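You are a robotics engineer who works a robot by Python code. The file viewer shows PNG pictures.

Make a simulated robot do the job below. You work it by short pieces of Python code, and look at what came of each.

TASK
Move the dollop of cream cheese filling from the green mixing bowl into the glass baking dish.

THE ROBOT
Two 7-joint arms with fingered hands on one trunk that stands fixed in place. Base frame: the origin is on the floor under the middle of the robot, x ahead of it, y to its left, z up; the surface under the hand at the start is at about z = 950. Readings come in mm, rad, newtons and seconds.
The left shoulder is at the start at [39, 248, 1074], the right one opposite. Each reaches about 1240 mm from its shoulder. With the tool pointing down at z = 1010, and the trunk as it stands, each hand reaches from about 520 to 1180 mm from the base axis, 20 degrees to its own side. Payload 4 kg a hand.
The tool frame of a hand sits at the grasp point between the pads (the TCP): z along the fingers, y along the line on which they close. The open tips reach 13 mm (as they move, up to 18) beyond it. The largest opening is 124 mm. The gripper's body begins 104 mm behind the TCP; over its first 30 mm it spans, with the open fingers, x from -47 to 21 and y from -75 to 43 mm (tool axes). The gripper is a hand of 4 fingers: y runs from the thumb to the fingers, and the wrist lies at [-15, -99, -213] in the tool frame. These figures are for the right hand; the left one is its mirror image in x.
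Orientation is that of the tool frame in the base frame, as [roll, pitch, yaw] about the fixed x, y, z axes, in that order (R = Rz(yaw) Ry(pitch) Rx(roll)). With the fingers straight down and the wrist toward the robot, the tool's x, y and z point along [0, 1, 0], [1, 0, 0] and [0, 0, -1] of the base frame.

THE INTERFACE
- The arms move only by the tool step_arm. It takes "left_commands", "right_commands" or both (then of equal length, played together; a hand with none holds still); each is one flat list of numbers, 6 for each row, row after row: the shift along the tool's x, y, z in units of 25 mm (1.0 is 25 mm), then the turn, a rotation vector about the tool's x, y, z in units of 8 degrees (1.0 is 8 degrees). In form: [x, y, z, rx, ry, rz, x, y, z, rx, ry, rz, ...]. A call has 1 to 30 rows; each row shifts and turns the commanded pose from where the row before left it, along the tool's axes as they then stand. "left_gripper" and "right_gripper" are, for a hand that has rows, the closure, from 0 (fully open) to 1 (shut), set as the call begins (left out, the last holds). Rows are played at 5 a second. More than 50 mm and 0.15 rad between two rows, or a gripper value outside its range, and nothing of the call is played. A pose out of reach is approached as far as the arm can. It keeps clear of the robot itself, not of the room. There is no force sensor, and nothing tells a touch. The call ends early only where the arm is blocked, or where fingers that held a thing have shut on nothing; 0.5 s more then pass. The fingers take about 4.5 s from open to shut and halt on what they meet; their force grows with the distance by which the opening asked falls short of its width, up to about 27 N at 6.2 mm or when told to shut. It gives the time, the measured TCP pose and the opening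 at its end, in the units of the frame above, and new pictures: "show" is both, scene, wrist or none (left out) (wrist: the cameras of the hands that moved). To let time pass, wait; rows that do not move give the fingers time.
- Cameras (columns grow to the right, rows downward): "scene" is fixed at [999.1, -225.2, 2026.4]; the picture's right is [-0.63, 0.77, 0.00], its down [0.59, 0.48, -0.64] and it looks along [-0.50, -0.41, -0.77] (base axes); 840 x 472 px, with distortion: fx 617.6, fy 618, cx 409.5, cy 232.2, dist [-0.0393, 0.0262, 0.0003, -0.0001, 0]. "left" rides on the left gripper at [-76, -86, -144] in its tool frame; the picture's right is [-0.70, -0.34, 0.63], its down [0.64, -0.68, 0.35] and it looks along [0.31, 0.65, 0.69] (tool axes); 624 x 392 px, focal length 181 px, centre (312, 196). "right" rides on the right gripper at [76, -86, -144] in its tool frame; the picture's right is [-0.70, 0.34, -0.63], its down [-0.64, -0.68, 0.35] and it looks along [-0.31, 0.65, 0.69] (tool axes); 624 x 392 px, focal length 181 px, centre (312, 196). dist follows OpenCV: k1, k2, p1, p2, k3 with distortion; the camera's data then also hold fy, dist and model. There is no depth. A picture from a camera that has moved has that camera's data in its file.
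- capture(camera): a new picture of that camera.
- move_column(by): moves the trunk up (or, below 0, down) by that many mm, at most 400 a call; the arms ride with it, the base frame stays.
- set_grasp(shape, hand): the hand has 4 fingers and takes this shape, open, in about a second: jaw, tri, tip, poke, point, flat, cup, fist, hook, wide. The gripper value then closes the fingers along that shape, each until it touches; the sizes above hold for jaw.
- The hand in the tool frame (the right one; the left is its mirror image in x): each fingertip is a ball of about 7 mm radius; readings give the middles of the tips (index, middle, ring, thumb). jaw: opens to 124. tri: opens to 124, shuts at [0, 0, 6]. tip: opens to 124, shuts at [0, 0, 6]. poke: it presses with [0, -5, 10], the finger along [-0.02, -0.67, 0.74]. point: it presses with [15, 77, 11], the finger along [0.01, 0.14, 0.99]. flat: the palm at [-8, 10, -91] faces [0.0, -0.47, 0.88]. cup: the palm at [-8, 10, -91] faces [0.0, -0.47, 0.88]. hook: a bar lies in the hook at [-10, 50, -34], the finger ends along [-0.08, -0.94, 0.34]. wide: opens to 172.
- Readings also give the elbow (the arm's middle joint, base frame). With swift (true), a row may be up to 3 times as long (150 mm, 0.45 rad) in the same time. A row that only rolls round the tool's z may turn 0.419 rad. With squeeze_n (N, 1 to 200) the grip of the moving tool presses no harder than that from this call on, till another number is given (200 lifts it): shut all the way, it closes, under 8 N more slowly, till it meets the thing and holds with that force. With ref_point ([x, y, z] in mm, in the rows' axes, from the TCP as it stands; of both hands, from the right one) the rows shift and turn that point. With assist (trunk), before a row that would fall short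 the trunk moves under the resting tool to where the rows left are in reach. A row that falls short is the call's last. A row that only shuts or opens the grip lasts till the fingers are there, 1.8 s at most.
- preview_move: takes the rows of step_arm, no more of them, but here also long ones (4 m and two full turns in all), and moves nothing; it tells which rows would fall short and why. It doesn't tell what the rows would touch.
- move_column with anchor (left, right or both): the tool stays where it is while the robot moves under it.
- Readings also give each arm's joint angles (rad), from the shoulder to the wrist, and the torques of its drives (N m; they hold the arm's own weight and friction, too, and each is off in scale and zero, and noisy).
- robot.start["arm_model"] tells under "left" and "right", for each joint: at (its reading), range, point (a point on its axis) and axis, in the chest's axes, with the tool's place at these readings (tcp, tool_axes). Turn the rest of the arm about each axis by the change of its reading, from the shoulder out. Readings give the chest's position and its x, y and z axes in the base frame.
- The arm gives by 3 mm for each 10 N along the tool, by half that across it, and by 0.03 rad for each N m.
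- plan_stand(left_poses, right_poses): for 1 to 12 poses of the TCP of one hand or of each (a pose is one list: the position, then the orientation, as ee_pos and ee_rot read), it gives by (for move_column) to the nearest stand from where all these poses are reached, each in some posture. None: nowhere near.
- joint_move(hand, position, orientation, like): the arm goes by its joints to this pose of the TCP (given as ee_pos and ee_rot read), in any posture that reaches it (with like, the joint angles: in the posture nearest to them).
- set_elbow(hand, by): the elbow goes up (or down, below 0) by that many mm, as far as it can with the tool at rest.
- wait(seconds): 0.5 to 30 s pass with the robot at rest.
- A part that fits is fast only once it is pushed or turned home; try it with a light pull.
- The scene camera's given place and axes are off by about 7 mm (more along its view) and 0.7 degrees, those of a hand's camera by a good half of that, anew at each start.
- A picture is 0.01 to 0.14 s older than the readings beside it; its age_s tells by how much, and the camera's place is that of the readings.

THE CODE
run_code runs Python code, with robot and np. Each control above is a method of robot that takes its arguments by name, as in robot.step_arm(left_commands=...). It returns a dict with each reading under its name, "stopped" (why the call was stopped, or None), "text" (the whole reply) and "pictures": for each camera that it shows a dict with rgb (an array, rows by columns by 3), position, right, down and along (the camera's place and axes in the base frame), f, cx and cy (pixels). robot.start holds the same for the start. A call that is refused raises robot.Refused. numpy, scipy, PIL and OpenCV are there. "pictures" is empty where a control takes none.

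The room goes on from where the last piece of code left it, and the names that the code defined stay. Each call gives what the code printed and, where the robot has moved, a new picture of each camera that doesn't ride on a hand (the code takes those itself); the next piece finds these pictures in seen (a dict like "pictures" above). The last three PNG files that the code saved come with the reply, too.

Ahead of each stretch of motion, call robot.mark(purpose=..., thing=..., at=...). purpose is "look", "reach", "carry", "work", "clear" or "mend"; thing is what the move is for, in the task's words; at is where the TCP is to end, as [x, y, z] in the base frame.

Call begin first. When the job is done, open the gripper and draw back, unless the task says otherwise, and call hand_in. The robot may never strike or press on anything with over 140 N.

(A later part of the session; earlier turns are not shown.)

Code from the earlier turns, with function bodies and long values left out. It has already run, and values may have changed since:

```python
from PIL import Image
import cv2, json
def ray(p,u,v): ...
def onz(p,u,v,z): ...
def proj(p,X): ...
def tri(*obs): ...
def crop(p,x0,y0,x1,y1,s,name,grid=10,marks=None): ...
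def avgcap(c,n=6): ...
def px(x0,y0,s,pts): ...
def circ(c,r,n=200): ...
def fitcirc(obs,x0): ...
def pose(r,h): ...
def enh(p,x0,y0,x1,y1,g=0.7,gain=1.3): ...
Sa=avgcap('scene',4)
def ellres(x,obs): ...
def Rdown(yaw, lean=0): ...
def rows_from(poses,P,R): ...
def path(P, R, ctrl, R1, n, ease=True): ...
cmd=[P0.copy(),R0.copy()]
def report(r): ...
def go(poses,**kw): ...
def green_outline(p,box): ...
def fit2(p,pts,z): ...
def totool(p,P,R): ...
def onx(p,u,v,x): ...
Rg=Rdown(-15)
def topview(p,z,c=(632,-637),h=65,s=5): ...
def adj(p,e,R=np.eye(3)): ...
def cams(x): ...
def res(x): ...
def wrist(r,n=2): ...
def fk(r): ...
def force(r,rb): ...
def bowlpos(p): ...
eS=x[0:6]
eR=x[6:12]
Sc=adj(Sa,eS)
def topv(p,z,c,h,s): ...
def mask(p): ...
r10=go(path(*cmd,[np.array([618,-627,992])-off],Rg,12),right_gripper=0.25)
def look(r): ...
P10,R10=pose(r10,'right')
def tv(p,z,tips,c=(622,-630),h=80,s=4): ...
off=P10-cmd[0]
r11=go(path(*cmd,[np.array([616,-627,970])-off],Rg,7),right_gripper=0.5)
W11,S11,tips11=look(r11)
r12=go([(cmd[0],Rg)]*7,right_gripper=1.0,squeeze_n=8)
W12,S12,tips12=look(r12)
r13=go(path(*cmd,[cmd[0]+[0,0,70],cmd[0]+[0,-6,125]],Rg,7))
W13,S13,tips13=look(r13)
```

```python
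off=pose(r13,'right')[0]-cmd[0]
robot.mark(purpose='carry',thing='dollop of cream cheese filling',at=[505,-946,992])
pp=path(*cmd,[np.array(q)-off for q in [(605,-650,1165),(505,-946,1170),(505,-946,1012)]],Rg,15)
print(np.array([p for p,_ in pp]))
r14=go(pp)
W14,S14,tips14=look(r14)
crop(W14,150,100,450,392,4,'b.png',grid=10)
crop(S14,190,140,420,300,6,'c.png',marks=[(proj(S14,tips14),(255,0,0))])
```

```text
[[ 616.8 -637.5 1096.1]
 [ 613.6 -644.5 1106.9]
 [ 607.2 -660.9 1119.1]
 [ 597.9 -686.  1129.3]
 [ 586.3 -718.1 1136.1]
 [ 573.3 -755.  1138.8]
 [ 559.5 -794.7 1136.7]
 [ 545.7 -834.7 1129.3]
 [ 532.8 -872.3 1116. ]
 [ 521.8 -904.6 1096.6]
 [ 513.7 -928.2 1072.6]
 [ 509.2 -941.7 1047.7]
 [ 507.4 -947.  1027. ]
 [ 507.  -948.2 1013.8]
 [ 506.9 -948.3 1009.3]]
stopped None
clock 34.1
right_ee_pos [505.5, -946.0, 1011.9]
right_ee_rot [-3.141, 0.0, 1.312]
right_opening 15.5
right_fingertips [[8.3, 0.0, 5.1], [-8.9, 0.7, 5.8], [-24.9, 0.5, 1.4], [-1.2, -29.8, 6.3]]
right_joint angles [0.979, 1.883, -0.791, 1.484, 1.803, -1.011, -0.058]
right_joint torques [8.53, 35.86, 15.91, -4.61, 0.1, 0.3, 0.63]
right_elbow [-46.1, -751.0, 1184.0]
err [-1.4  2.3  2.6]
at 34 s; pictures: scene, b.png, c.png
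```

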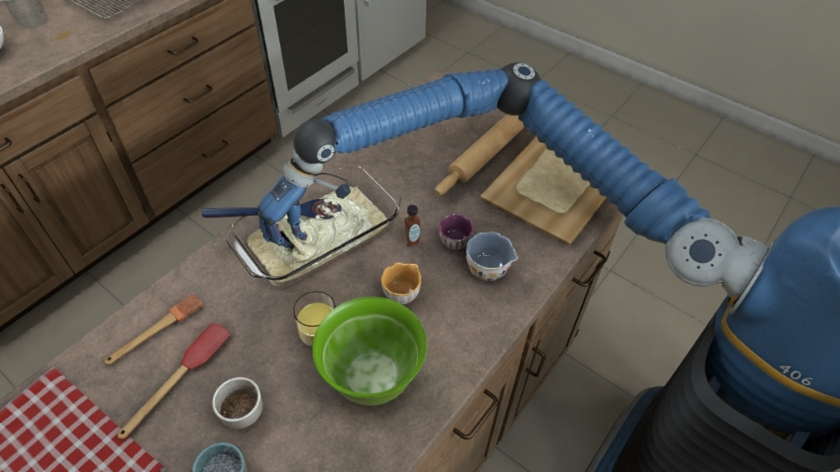

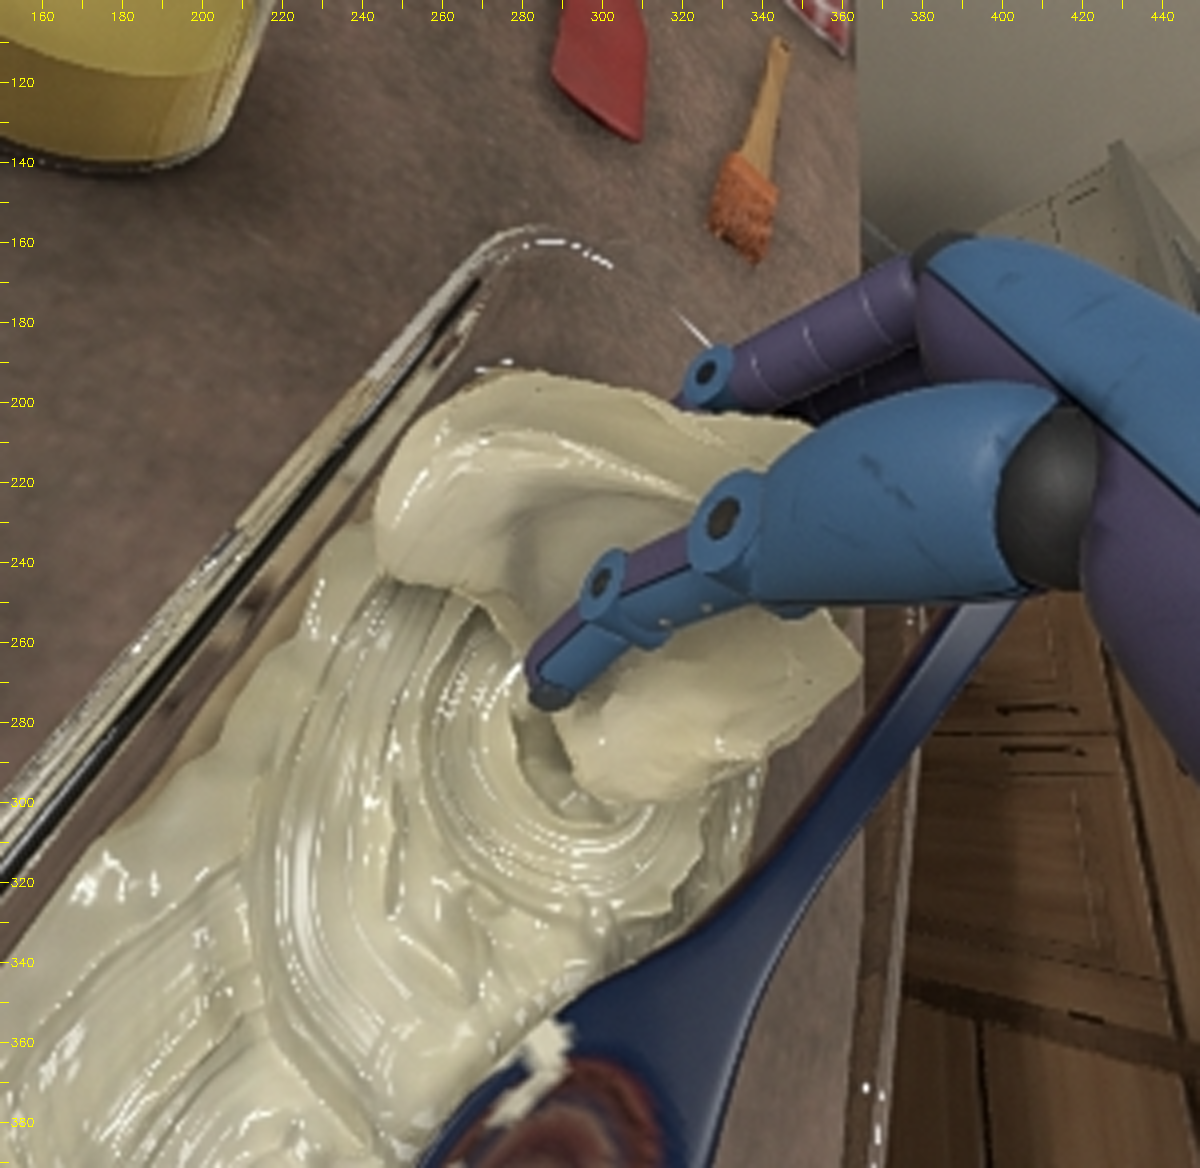

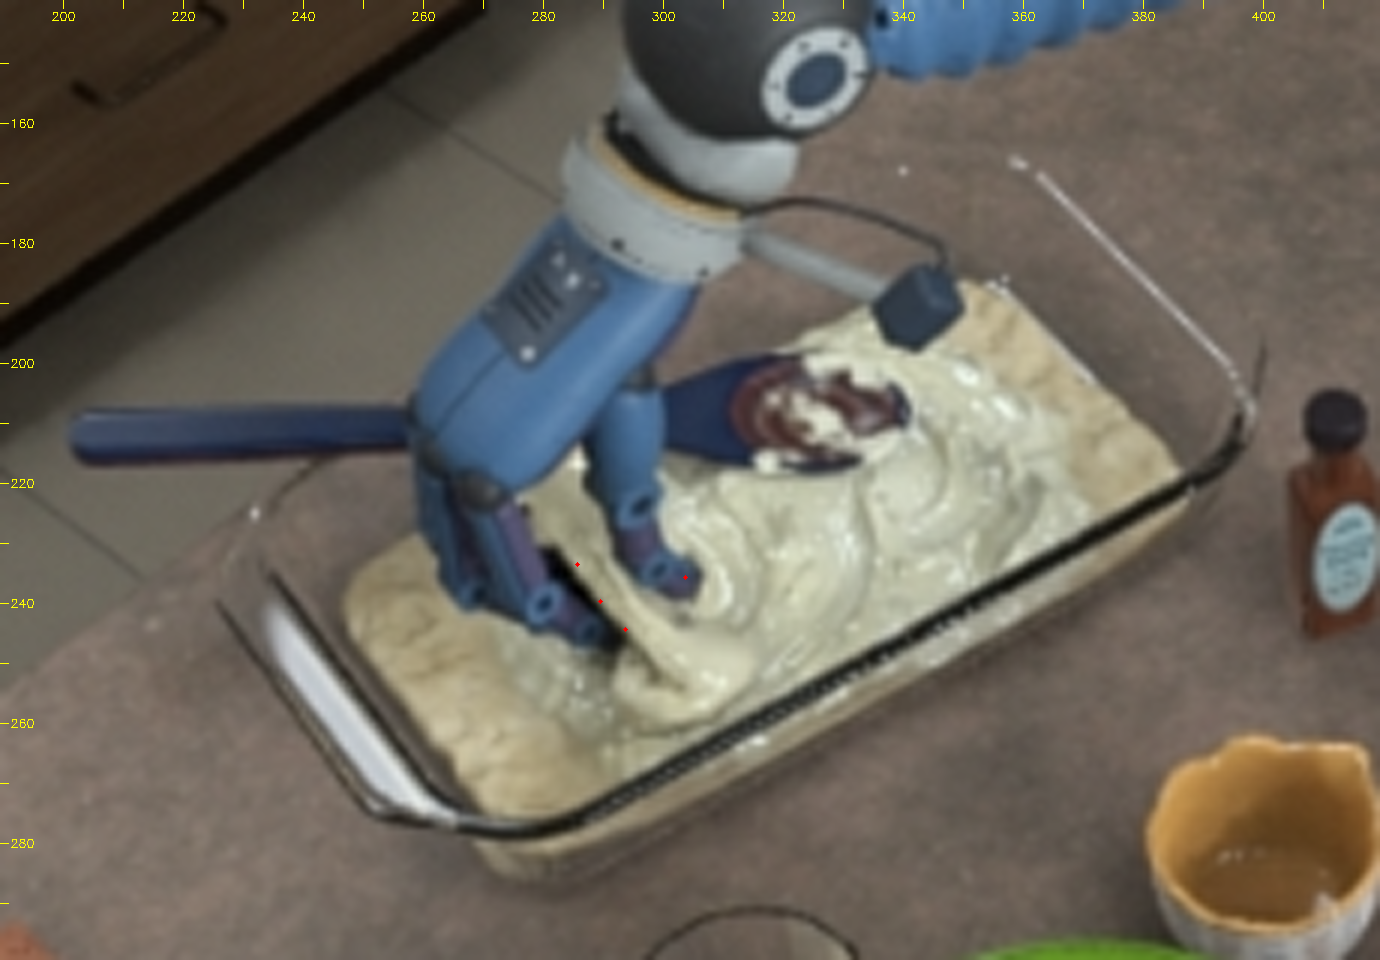

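```python
for z in (965,970,975,980,985,990):
    a=topv(Sc,z,(440,-935),38,1).mean(2);b_=cv2.GaussianBlur(topv(W14,z,(440,-935),38,1).mean(2),(0,0),1.5)
    hp=lambda i:i-cv2.GaussianBlur(i,(0,0),6)
    print(z,round(np.corrcoef(hp(a).ravel(),hp(b_).ravel())[0,1],2))
Image.fromarray(np.hstack([topv(Sc,975,(470,-960),110,2.8),topv(W14,975,(470,-960),110,2.8)])).save('c.png')
print('lobe',tri((S14,316,250),(W14,245,243)))
```

```text
965 0.17
970 0.21
975 0.21
980 0.23
985 0.2
990 0.12
lobe (array([ 484.2, -894.7,  999.2]), [0.8, 0.8])
at 34 s; pictures: c.png
```

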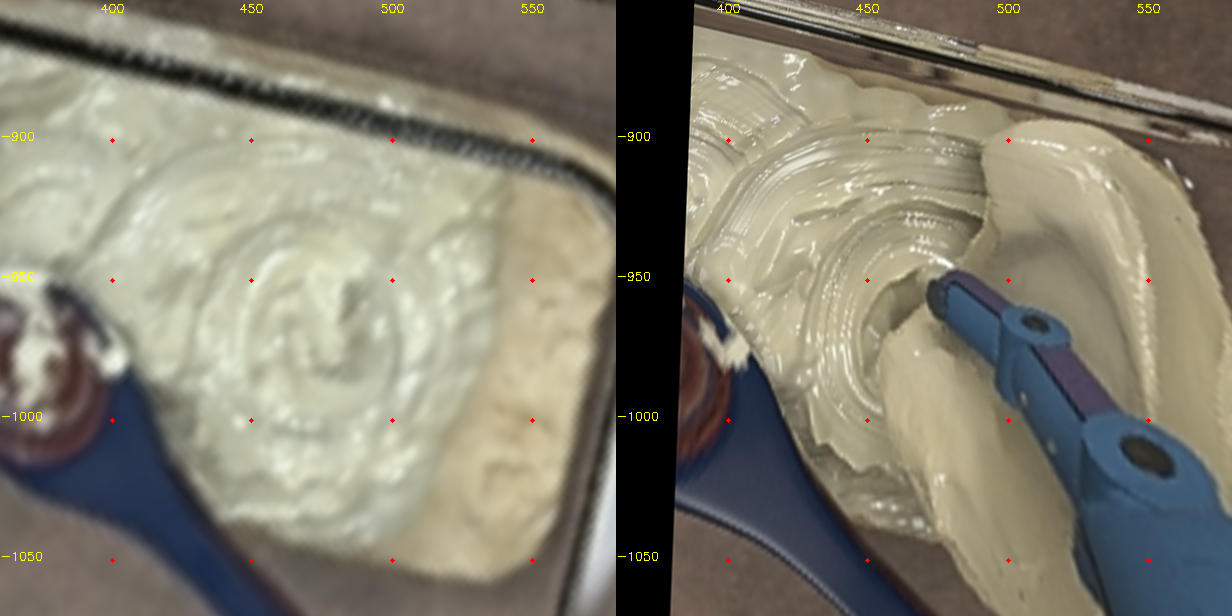

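```python
off=pose(r14,'right')[0]-cmd[0]
robot.mark(purpose='carry',thing='dollop of cream cheese filling',at=[498,-951,994])
r15=go(path(*cmd,[np.array([498,-951,994])-off],Rg,4))
print(force(r15,r14))
robot.mark(purpose='clear',thing='dollop of cream cheese filling',at=[498,-951,994])
r16=go([(cmd[0],Rg)]*6,right_gripper=0.3)
W16,S16,tips16=look(r16);print(tips16,force(r16,r14))
crop(W16,150,100,450,392,4,'b.png',grid=10)
crop(S16,190,140,420,300,6,'c.png',marks=[(proj(S16,tips16),(255,0,0))])
```

```text
stopped None
clock 35.3
right_ee_pos [497.3, -950.9, 997.2]
right_ee_rot [-3.14, 0.002, 1.312]
right_opening 15.8
right_fingertips [[8.3, 0.0, 5.1], [-8.9, 0.7, 5.8], [-25.1, 0.9, 0.4], [-1.2, -29.8, 6.3]]
right_joint angles [0.988, 1.892, -0.836, 1.484, 1.82, -0.979, -0.077]
right_joint torques [5.85, 34.54, 11.67, -4.74, -0.16, -0.1, 0.46]
right_elbow [-48.2, -750.5, 1184.0]
err [-2.1  2.4  5.8]
(array([-0.1,  1.2,  5.8]), array([-0.1,  0.9, -0.7, -0.2,  0.1,  0.1, -0.1]))
stopped None
clock 37.3
right_ee_pos [497.7, -951.0, 994.7]
right_ee_rot [-3.141, 0.0, 1.312]
right_opening 86.1
right_fingertips [[7.7, 49.8, 4.5], [-9.4, 50.2, 3.9], [-26.0, 51.2, -0.2], [-0.5, -51.5, 4.0]]
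right_joint angles [0.99, 1.895, -0.841, 1.487, 1.822, -0.974, -0.077]
right_joint torques [7.74, 35.48, 15.41, -3.71, 0.32, 0.3, 0.62]
right_elbow [-48.9, -748.9, 1183.9]
err [-1.7  2.3  3.3]
[[ 547.8 -956.3  990.2]
 [ 543.8 -972.9  990.8]
 [ 540.5 -989.2  994.9]
 [ 447.8 -938.3  990.7]] (array([-0.5, -0.9,  0.8]), array([-0.4,  0.6, -0.2,  0.3,  0. ,  0. , -0.1]))
at 37 s; pictures: scene, b.png, c.png
```

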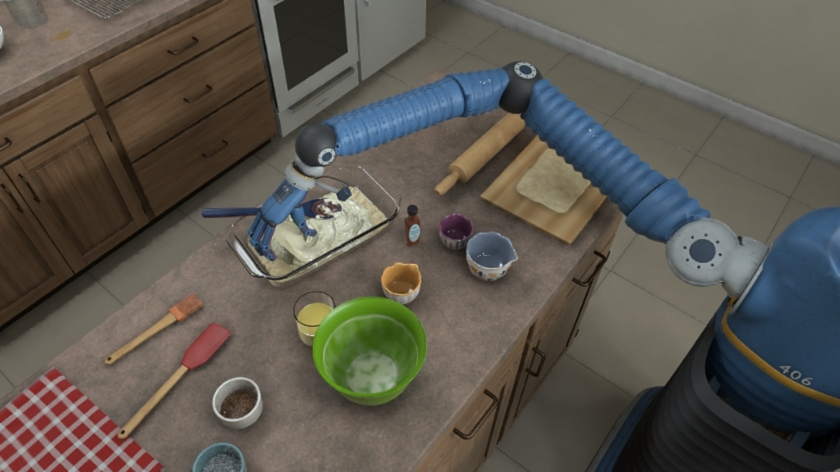

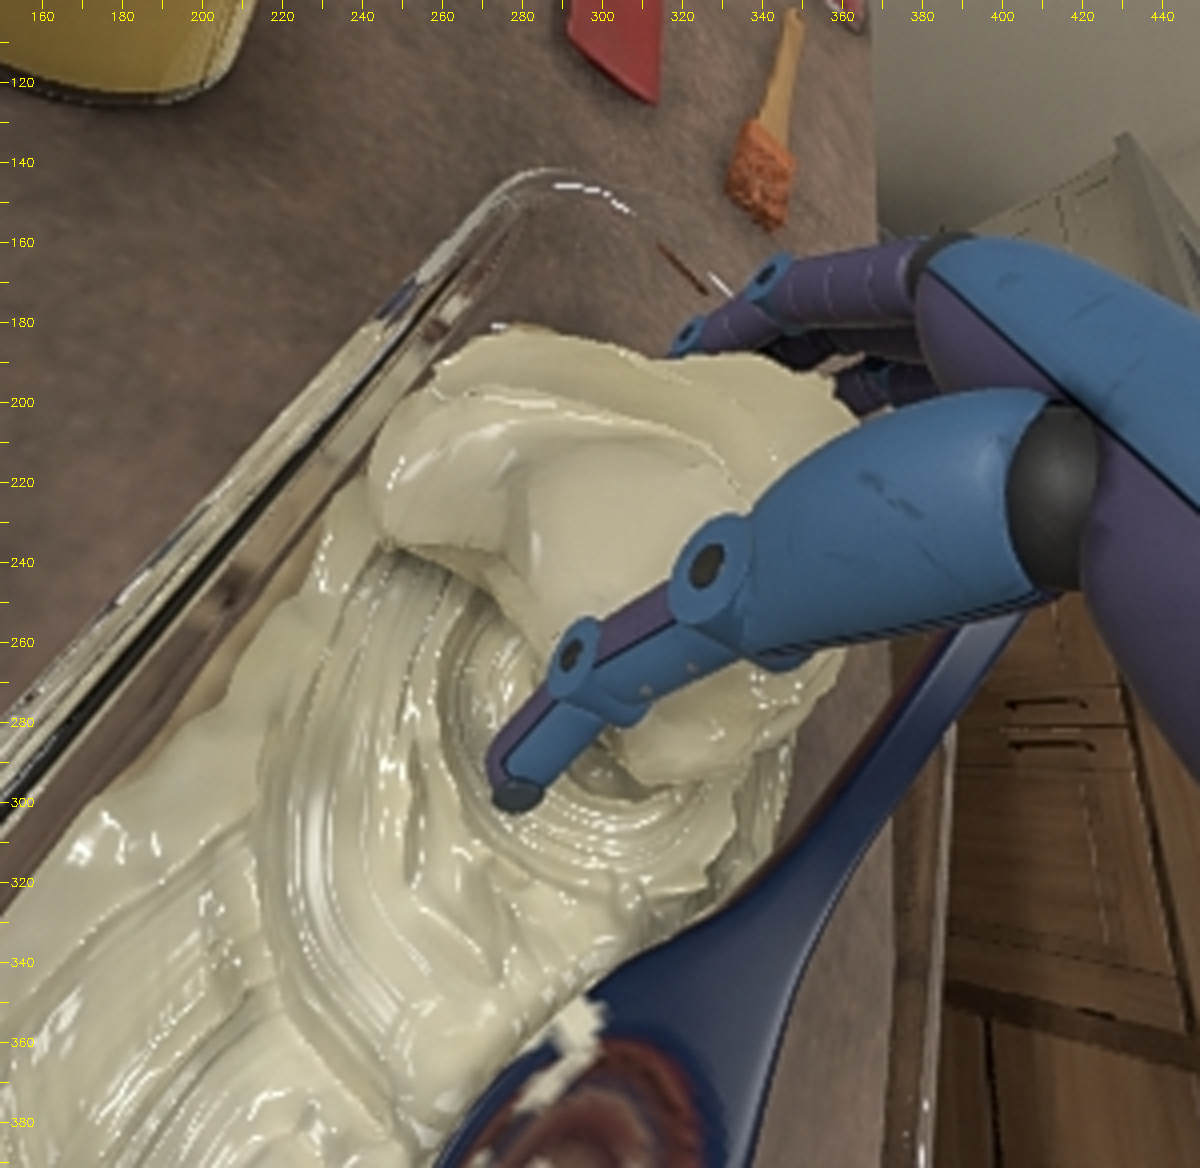

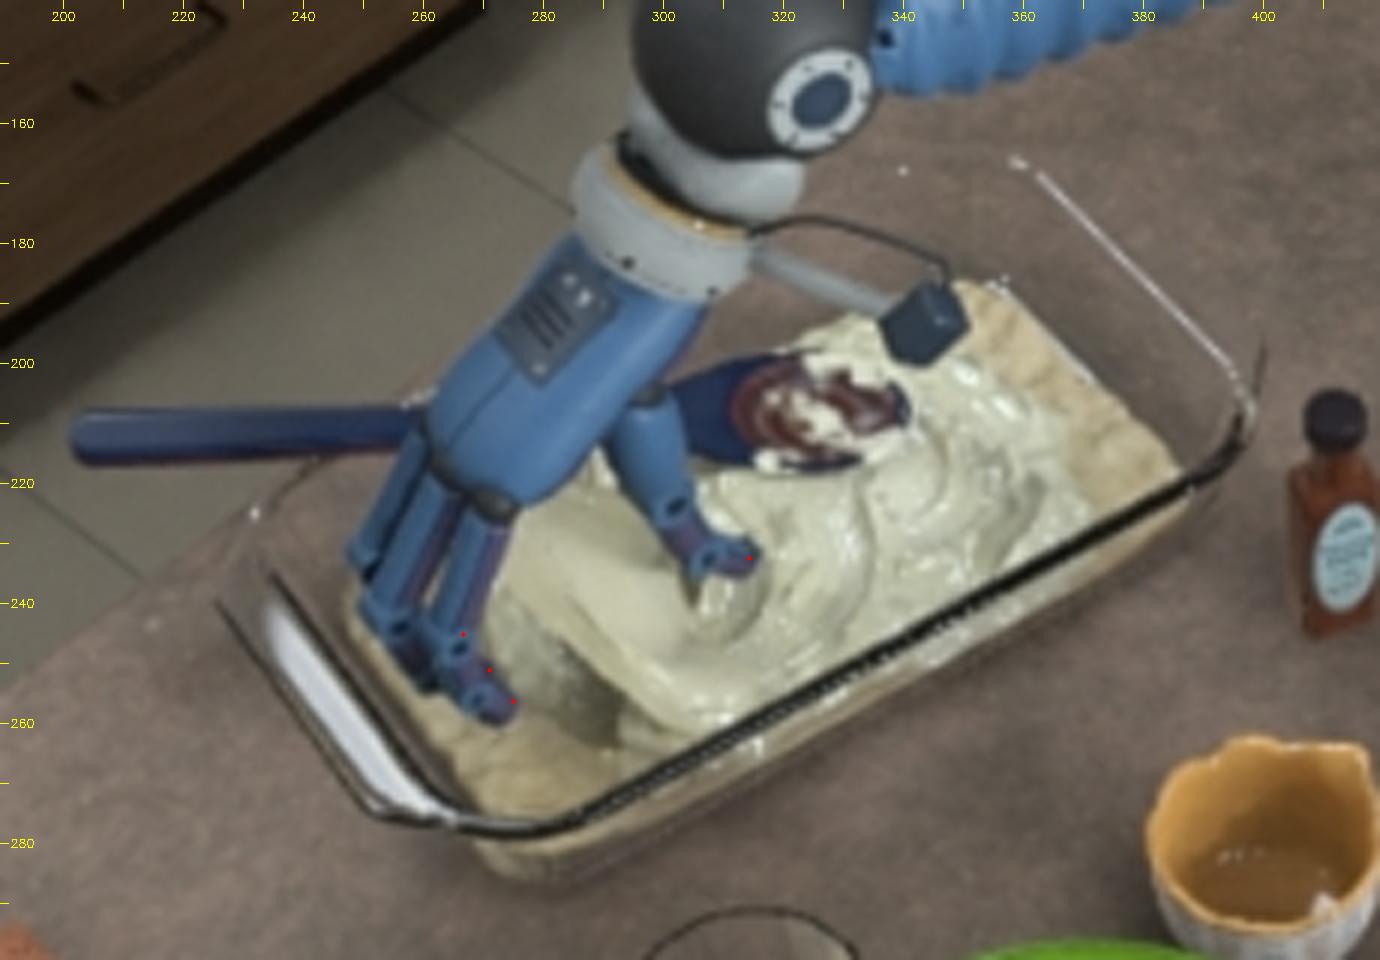

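```python
robot.mark(purpose='clear',thing='dollop of cream cheese filling',at=[470,-720,1220])
r17=go(path(*cmd,[cmd[0]+[4,0,130],(495,-900,1205),(470,-720,1220)],Rg,14),right_gripper=0.0)
S17=adj(avgcap('scene',3),eS);W17=adj(robot.capture(camera='right')['pictures']['right'],eR,pose(r17,'right')[1])
print(bowlpos(S17)-bowlpos(Sc))
crop(S17,190,140,420,300,6,'c.png')
Image.fromarray(W17['rgb']).resize((1248,784),Image.LANCZOS).save('a.png')
u,v=proj(W17,[495,-955,990])[0].astype(int);crop(W17,u-60,max(0,v-60),u+60,min(392,v+60),8,'b.png')
```

```text
stopped None
clock 40.4
right_ee_pos [467.9, -716.3, 1224.5]
right_ee_rot [-3.141, 0.002, 1.312]
right_opening 106.7
right_fingertips [[8.5, 69.3, 5.5], [-8.8, 68.4, 5.2], [-26.2, 69.7, -0.1], [-0.6, -68.9, 0.4]]
right_joint angles [0.897, 1.988, -0.284, 1.833, 1.784, -1.358, 0.372]
right_joint torques [6.42, 32.21, 12.2, -6.47, 0.0, 0.19, 0.65]
right_elbow [-74.9, -723.5, 1246.1]
err [-2.1  3.7  4.5]
0.8439744753833737
[-21.1   3.3   0.1]
at 43 s; pictures: scene, c.png, a.png, b.png
```

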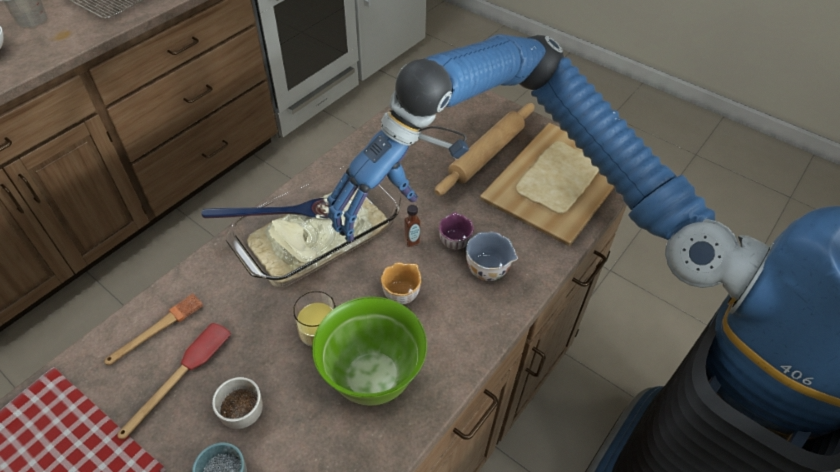

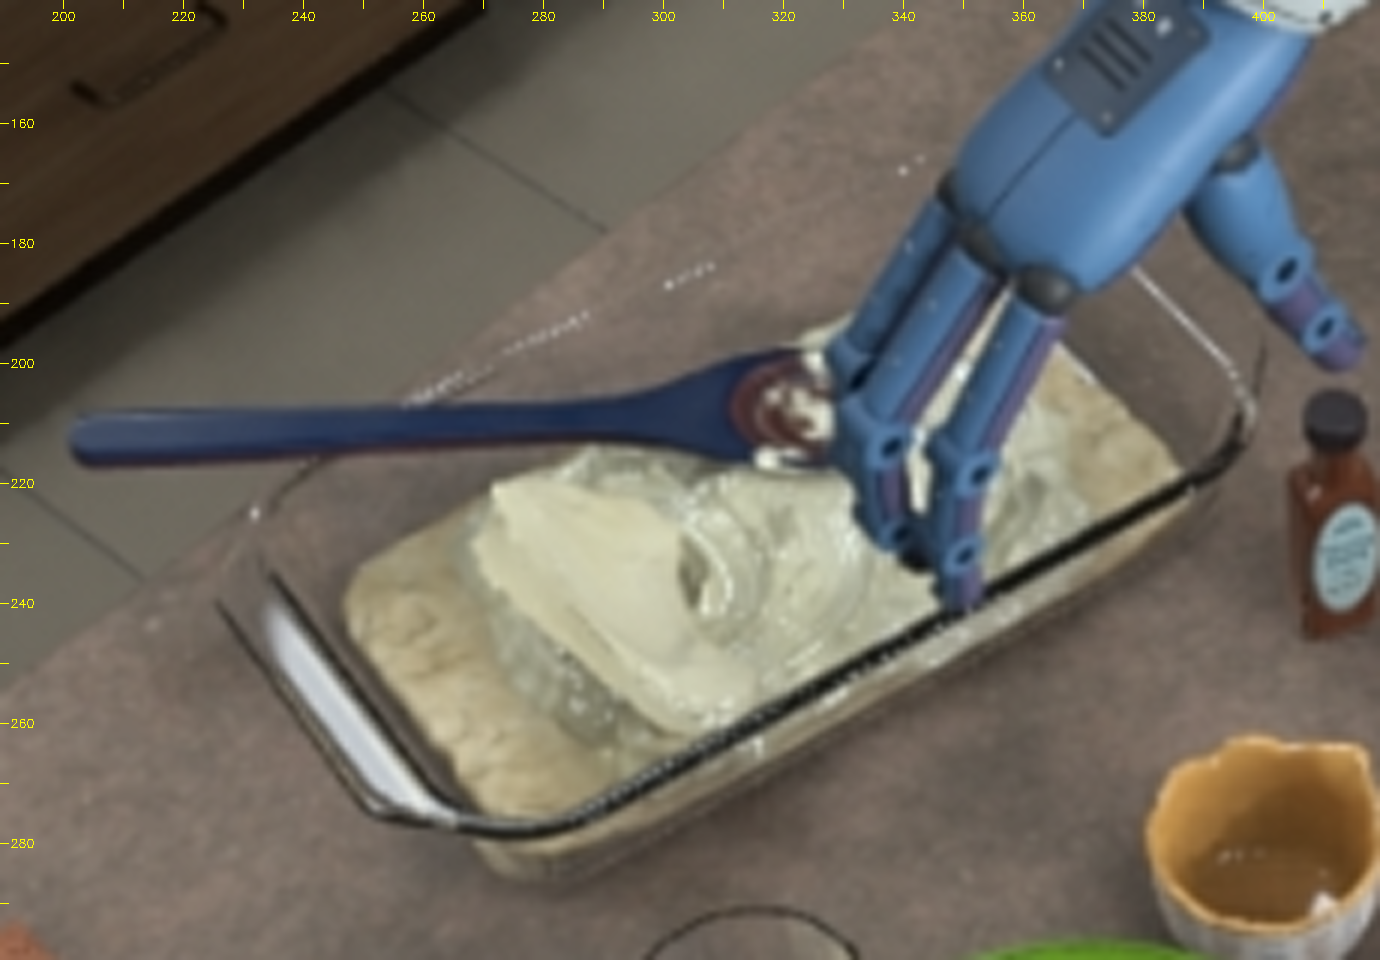

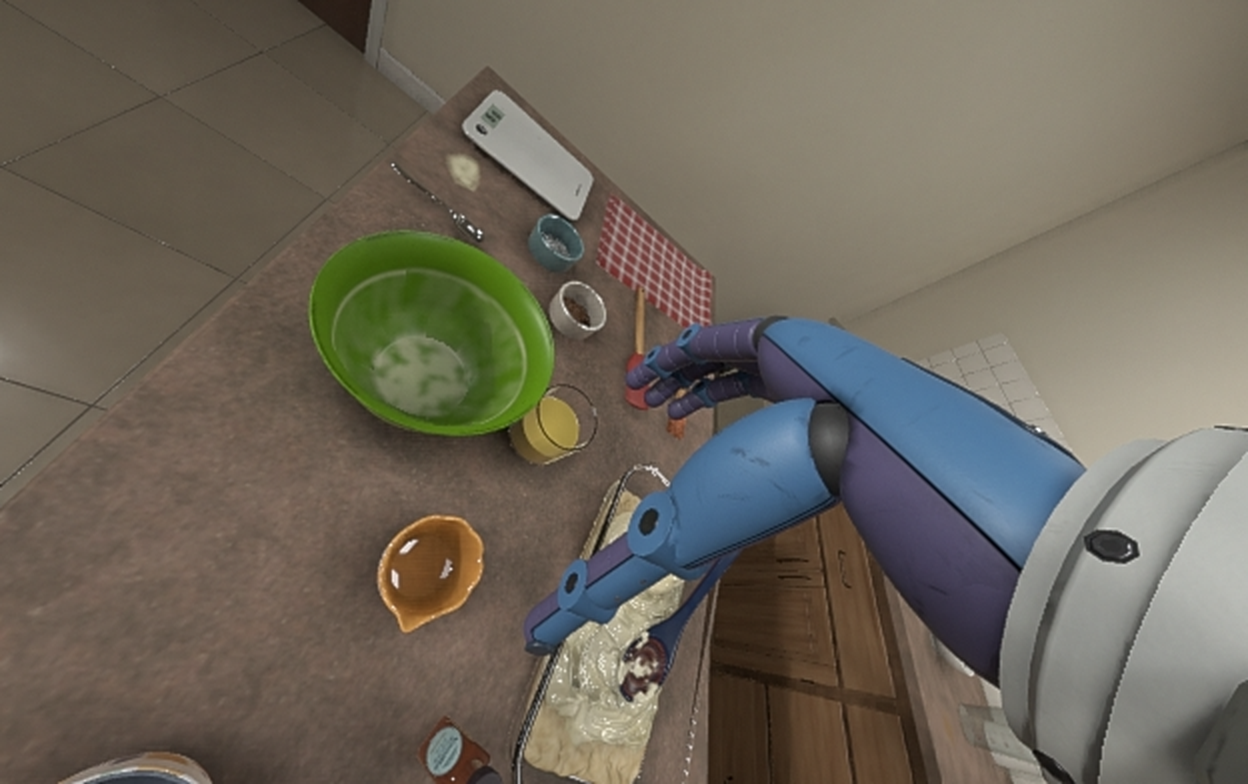

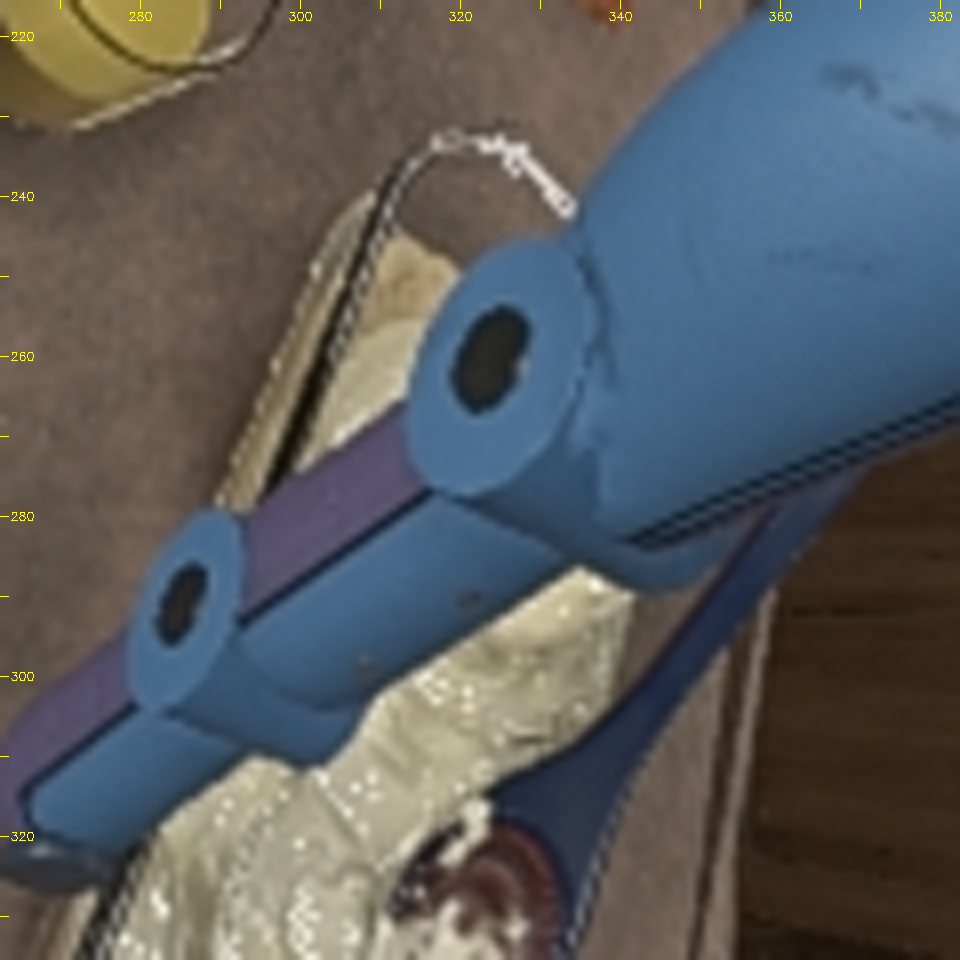

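```python
r18=robot.wait(seconds=2);report(r18)
S18=adj(avgcap('scene',4),eS)
print('change',np.abs(S18['rgb'][210:270,260:325].astype(float)-S17['rgb'][210:270,260:325]).mean())
# crest: match the hand-camera outline with the scene outline
crestS=px(190,140,6,[(470,545),(510,595),(560,640),(620,690),(680,732)])
dense=np.concatenate([np.linspace(a,b,20) for a,b in zip(crestS,crestS[1:])])
for uv in px(150,100,4,[(450,358),(520,333),(620,347),(740,352),(825,375)]):
    best=min((tri((W16,*uv),(S18,*q)) for q in dense),key=lambda t:t[1][0]);print(best)
print('peak',tri((S18,272,220.5),(W17,335,286.5)))
for z in (1000,1005,1010,1015):
    A=np.array([onz(Sc,u,v,z) for u,v in px(190,150,6,[(600,748),(1150,447)])]);d=(A[1]-A[0]);d/=np.linalg.norm(d);n=np.array([-d[1],d[0],0])
    B=[onz(W16,u,v,z) for u,v in px(150,100,4,[(20,705),(370,335)])]
    print(z,[round(float((q-A[0])@n),1) for q in B])
print('far rim',[(z,onz(Sc,260,205,z),onz(W16,385,300,z),onz(W16,383,340,z),onz(Sc,283,194,z)) for z in (1000,1010,1020)])
crop(S18,250,200,335,280,12,'c.png')
d=np.abs(S18['rgb'].astype(float)-Sa['rgb']).mean(2);Image.fromarray(np.clip(d*5,0,255).astype(np.uint8)).resize((1260,708)).save('a.png')
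Image.fromarray(np.hstack([topv(Sc,1022,(629.5,-632.5),110,2.5),topv(S18,1022,(608.4,-629.2),110,2.5)])).save('b.png')
```

```text
stopped None
clock 46.8
right_ee_pos [468.1, -716.4, 1224.2]
right_ee_rot [-3.141, 0.0, 1.312]
right_opening 106.7
right_fingertips [[8.5, 69.3, 5.5], [-8.8, 68.4, 5.2], [-26.2, 69.7, -0.1], [-0.6, -68.9, 0.4]]
right_joint angles [0.897, 1.988, -0.284, 1.833, 1.784, -1.358, 0.372]
right_joint torques [5.32, 32.77, 12.99, -6.71, -0.1, 0.33, 0.64]
right_elbow [-72.8, -728.9, 1247.4]
0.8165371939736347
change 0.4753846153846154
(array([ 524. , -893.6,  999.9]), [0.8, 0.8])
(array([ 530.1, -901.9, 1012.6]), [0.2, 0.2])
(array([ 533.9, -922.7, 1022.4]), [0.3, 0.3])
(array([ 538.5, -945.9, 1038.6]), [0.2, 0.2])
(array([ 538.4, -965. , 1048.3]), [0.2, 0.2])
peak (array([  482.3, -1032.6,   974.4]), [13.4, 13.4])
1000 [-7.2, -5.6]
1005 [-3.5, -2.0]
1010 [0.1, 1.6]
1015 [3.8, 5.3]
far rim [(1000, array([  473.1, -1084.7,  1000. ]), array([  464.6, -1083.2,  1000. ]), array([  425. , -1074.6,  1000. ]), array([  416.4, -1069.8,  1000. ])), (1010, array([  478.2, -1076.3,  1010. ]), array([  462.5, -1066.9,  1010. ]), array([  425.7, -1058.9,  1010. ]), array([  422. , -1061.6,  1010. ])), (1020, array([  483.3, -1067.9,  1020. ]), array([  460.4, -1050.7,  1020. ]), array([  426.4, -1043.3,  1020. ]), array([  427.7, -1053.4,  1020. ]))]
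at 49 s; pictures: scene, c.png, a.png, b.png
```

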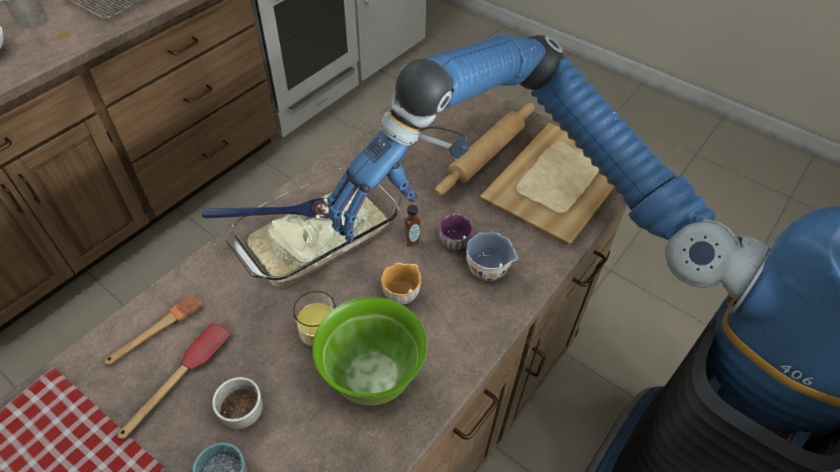

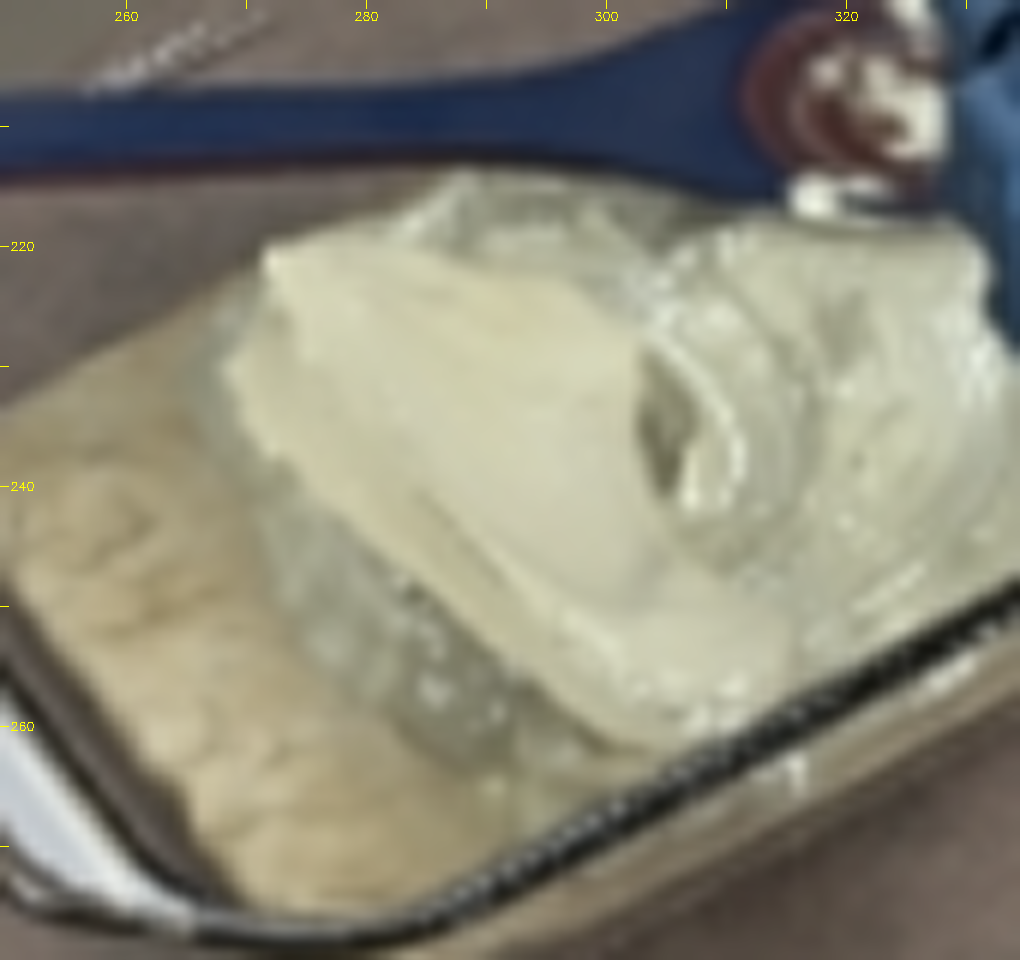

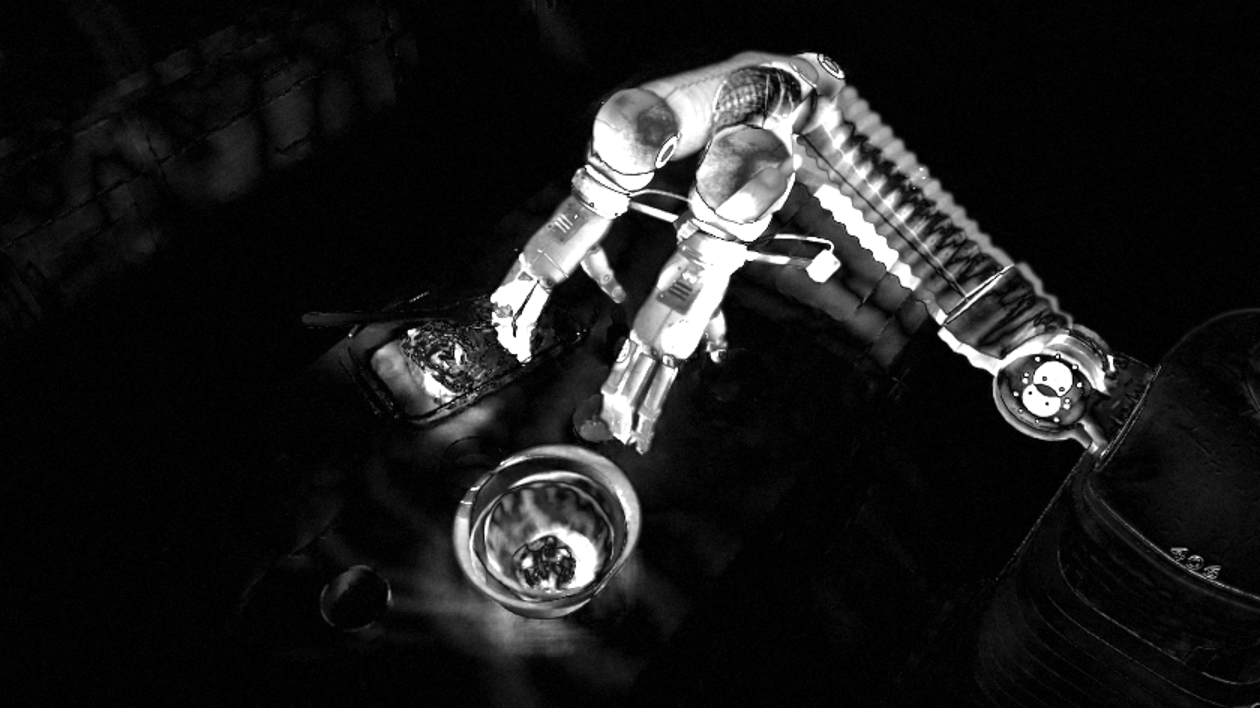

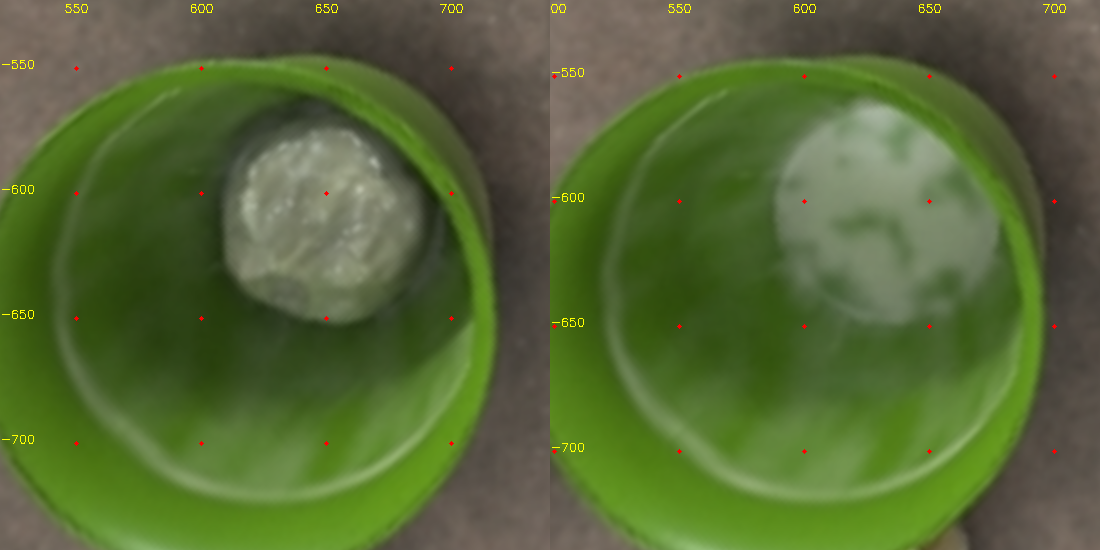

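```python
off=np.array([-1.6,2.3,2.7])
end=np.array([473.5,-938.5,1010])
robot.mark(purpose='reach',thing='dollop of cream cheese filling',at=[452,-933,1058])
r19=go(path(*cmd,[np.array(q)-off for q in [(455,-860,1200),(446,-931,1130),(452,-933,1058)]],Rg,12),squeeze_n=200,right_gripper=0.0)
W19,S19,tips19=look(r19);print(tips19)
crop(W19,150,100,450,392,4,'b.png',grid=10)
crop(S19,190,140,420,300,6,'c.png',marks=[(proj(S19,tips19),(255,0,0))])
```

```text
stopped None
clock 52.1
right_ee_pos [453.8, -934.8, 1056.7]
right_ee_rot [-3.141, 0.0, 1.312]
right_opening 106.7
right_fingertips [[8.5, 69.3, 5.5], [-8.8, 68.4, 5.2], [-26.2, 69.7, -0.1], [-0.6, -68.9, 0.4]]
right_joint angles [1.117, 1.958, -0.845, 1.553, 1.813, -1.091, -0.056]
right_joint torques [4.64, 29.32, 14.6, -3.38, 0.39, 0.49, 0.53]
right_elbow [-91.1, -741.2, 1189.8]
err [0.2 0.5 1.4]
[[ 523.  -944.3 1051.2]
 [ 517.7 -960.8 1051.5]
 [ 514.5 -978.  1056.8]
 [ 387.  -917.7 1056.3]]
at 54 s; pictures: scene, b.png, c.png
```

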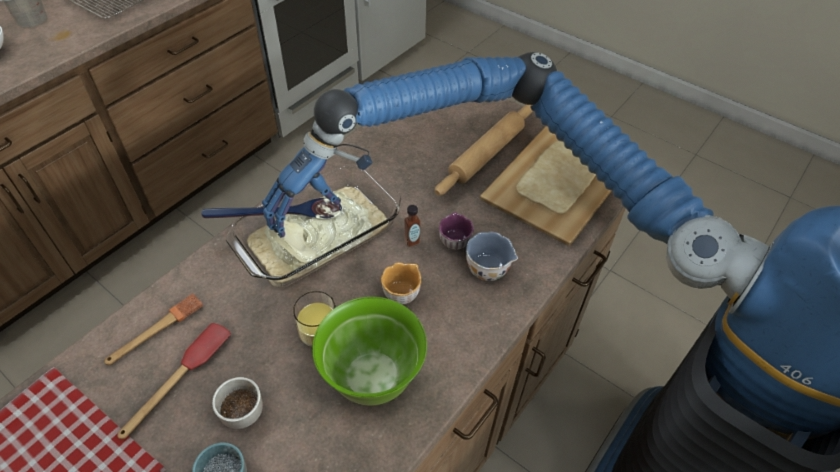

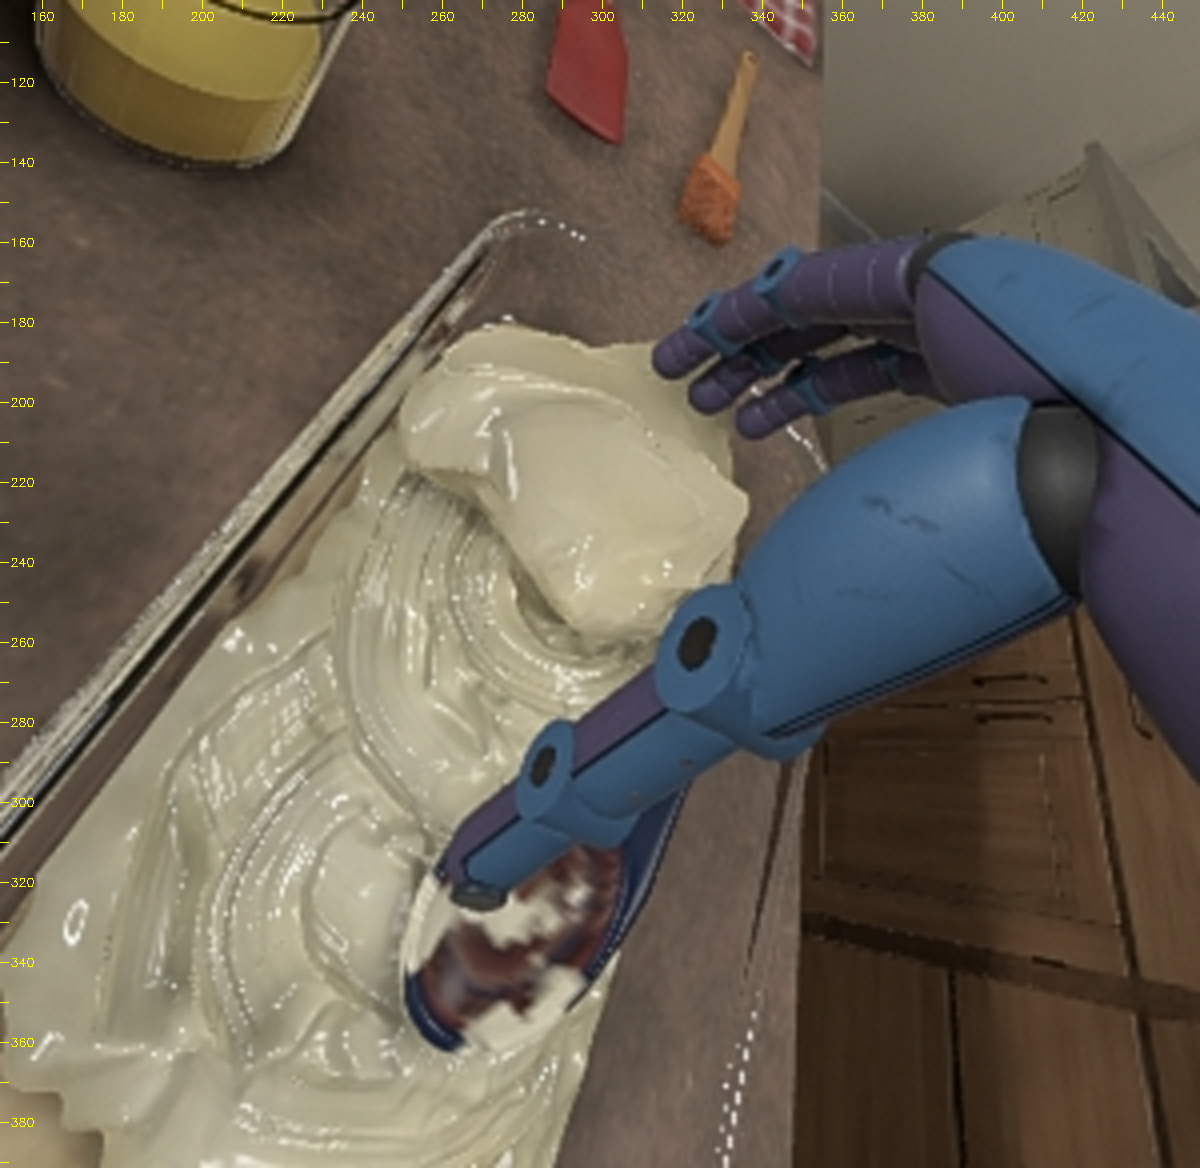

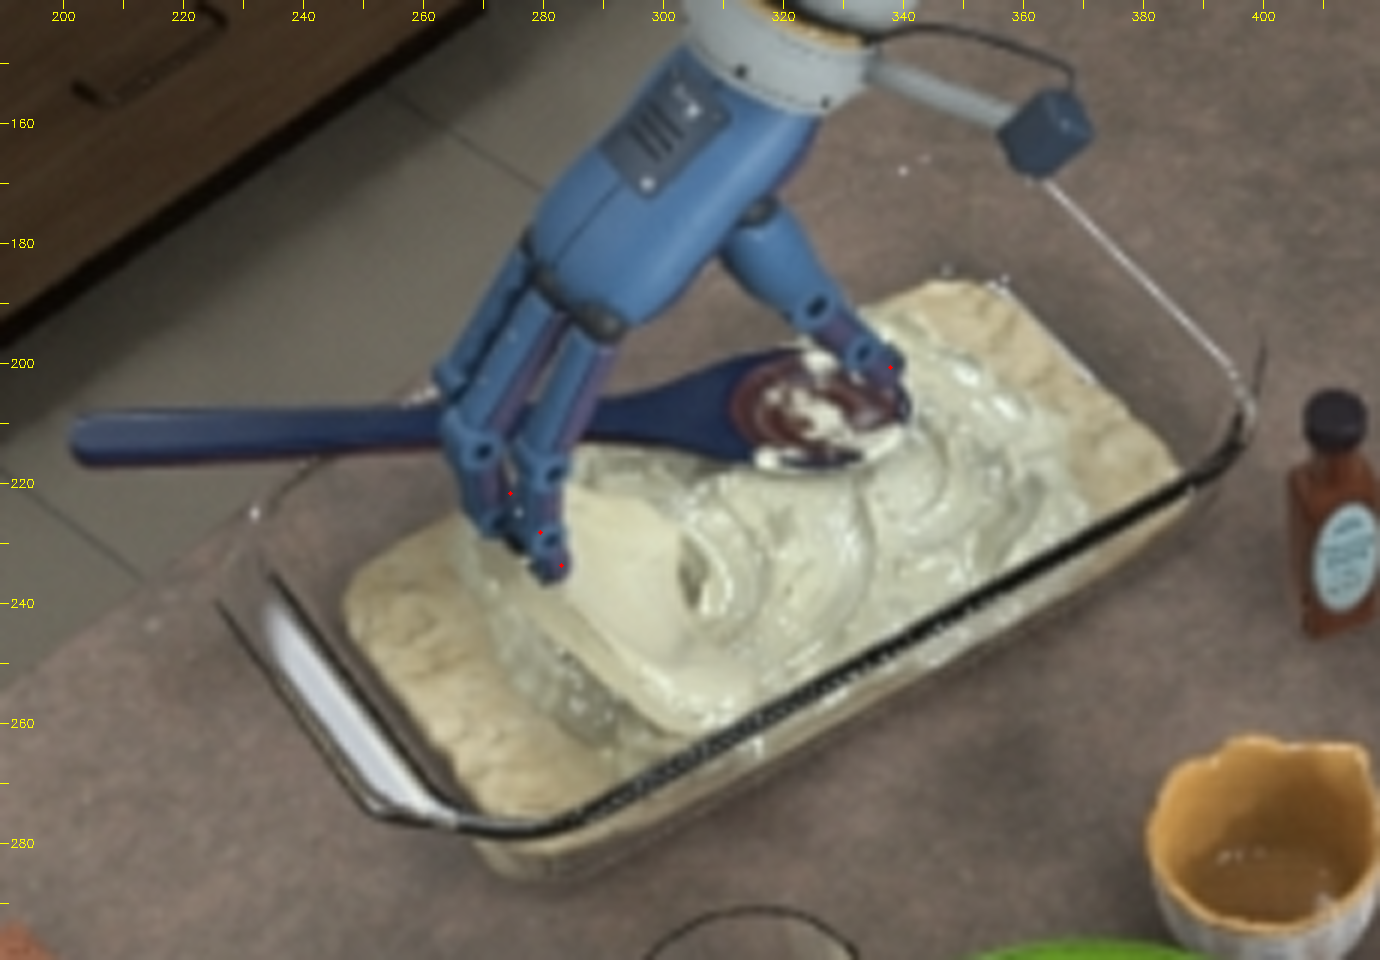

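```python
print('peak',tri((S18,272,220.5),(W19,336,224)))
off=pose(r19,'right')[0]-cmd[0]
end=np.array([469,-937.5,1009])
robot.mark(purpose='work',thing='dollop of cream cheese filling',at=end.tolist())
r20=go(path(*cmd,[np.array([464,-937,1038])-off,end-off],Rg,8))
W20,S20,tips20=look(r20);print(tips20,force(r20,r19))
crop(W20,150,100,450,392,4,'b.png',grid=10)
crop(S20,190,140,420,300,6,'c.png',marks=[(proj(S20,tips20),(255,0,0))])
```

```text
peak (array([  504.1, -1002.3,  1032.5]), [1.1, 1.1])
stopped None
clock 56.0
right_ee_pos [465.7, -936.4, 1009.5]
right_ee_rot [-3.141, 0.0, 1.314]
right_opening 106.7
right_fingertips [[8.5, 69.3, 5.5], [-10.4, 69.4, 4.9], [-26.2, 69.7, -0.1], [-0.6, -68.9, 0.4]]
right_joint angles [1.115, 1.944, -0.927, 1.564, 1.806, -1.002, -0.056]
right_joint torques [4.95, 29.66, 14.8, -4.18, 0.14, -0.08, 0.57]
right_elbow [-80.0, -740.5, 1184.5]
err [-3.1  1.6  1.9]
[[ 534.9 -945.8 1004. ]
 [ 530.2 -964.1 1004.6]
 [ 526.5 -979.4 1009.6]
 [ 398.9 -919.5 1009.1]] (array([ 2.5,  0.1, -0.2]), array([ 0.4, -1.2,  0.6, -0.3, -0.1, -0.1,  0.1]))
at 57 s; pictures: scene, b.png, c.png
```

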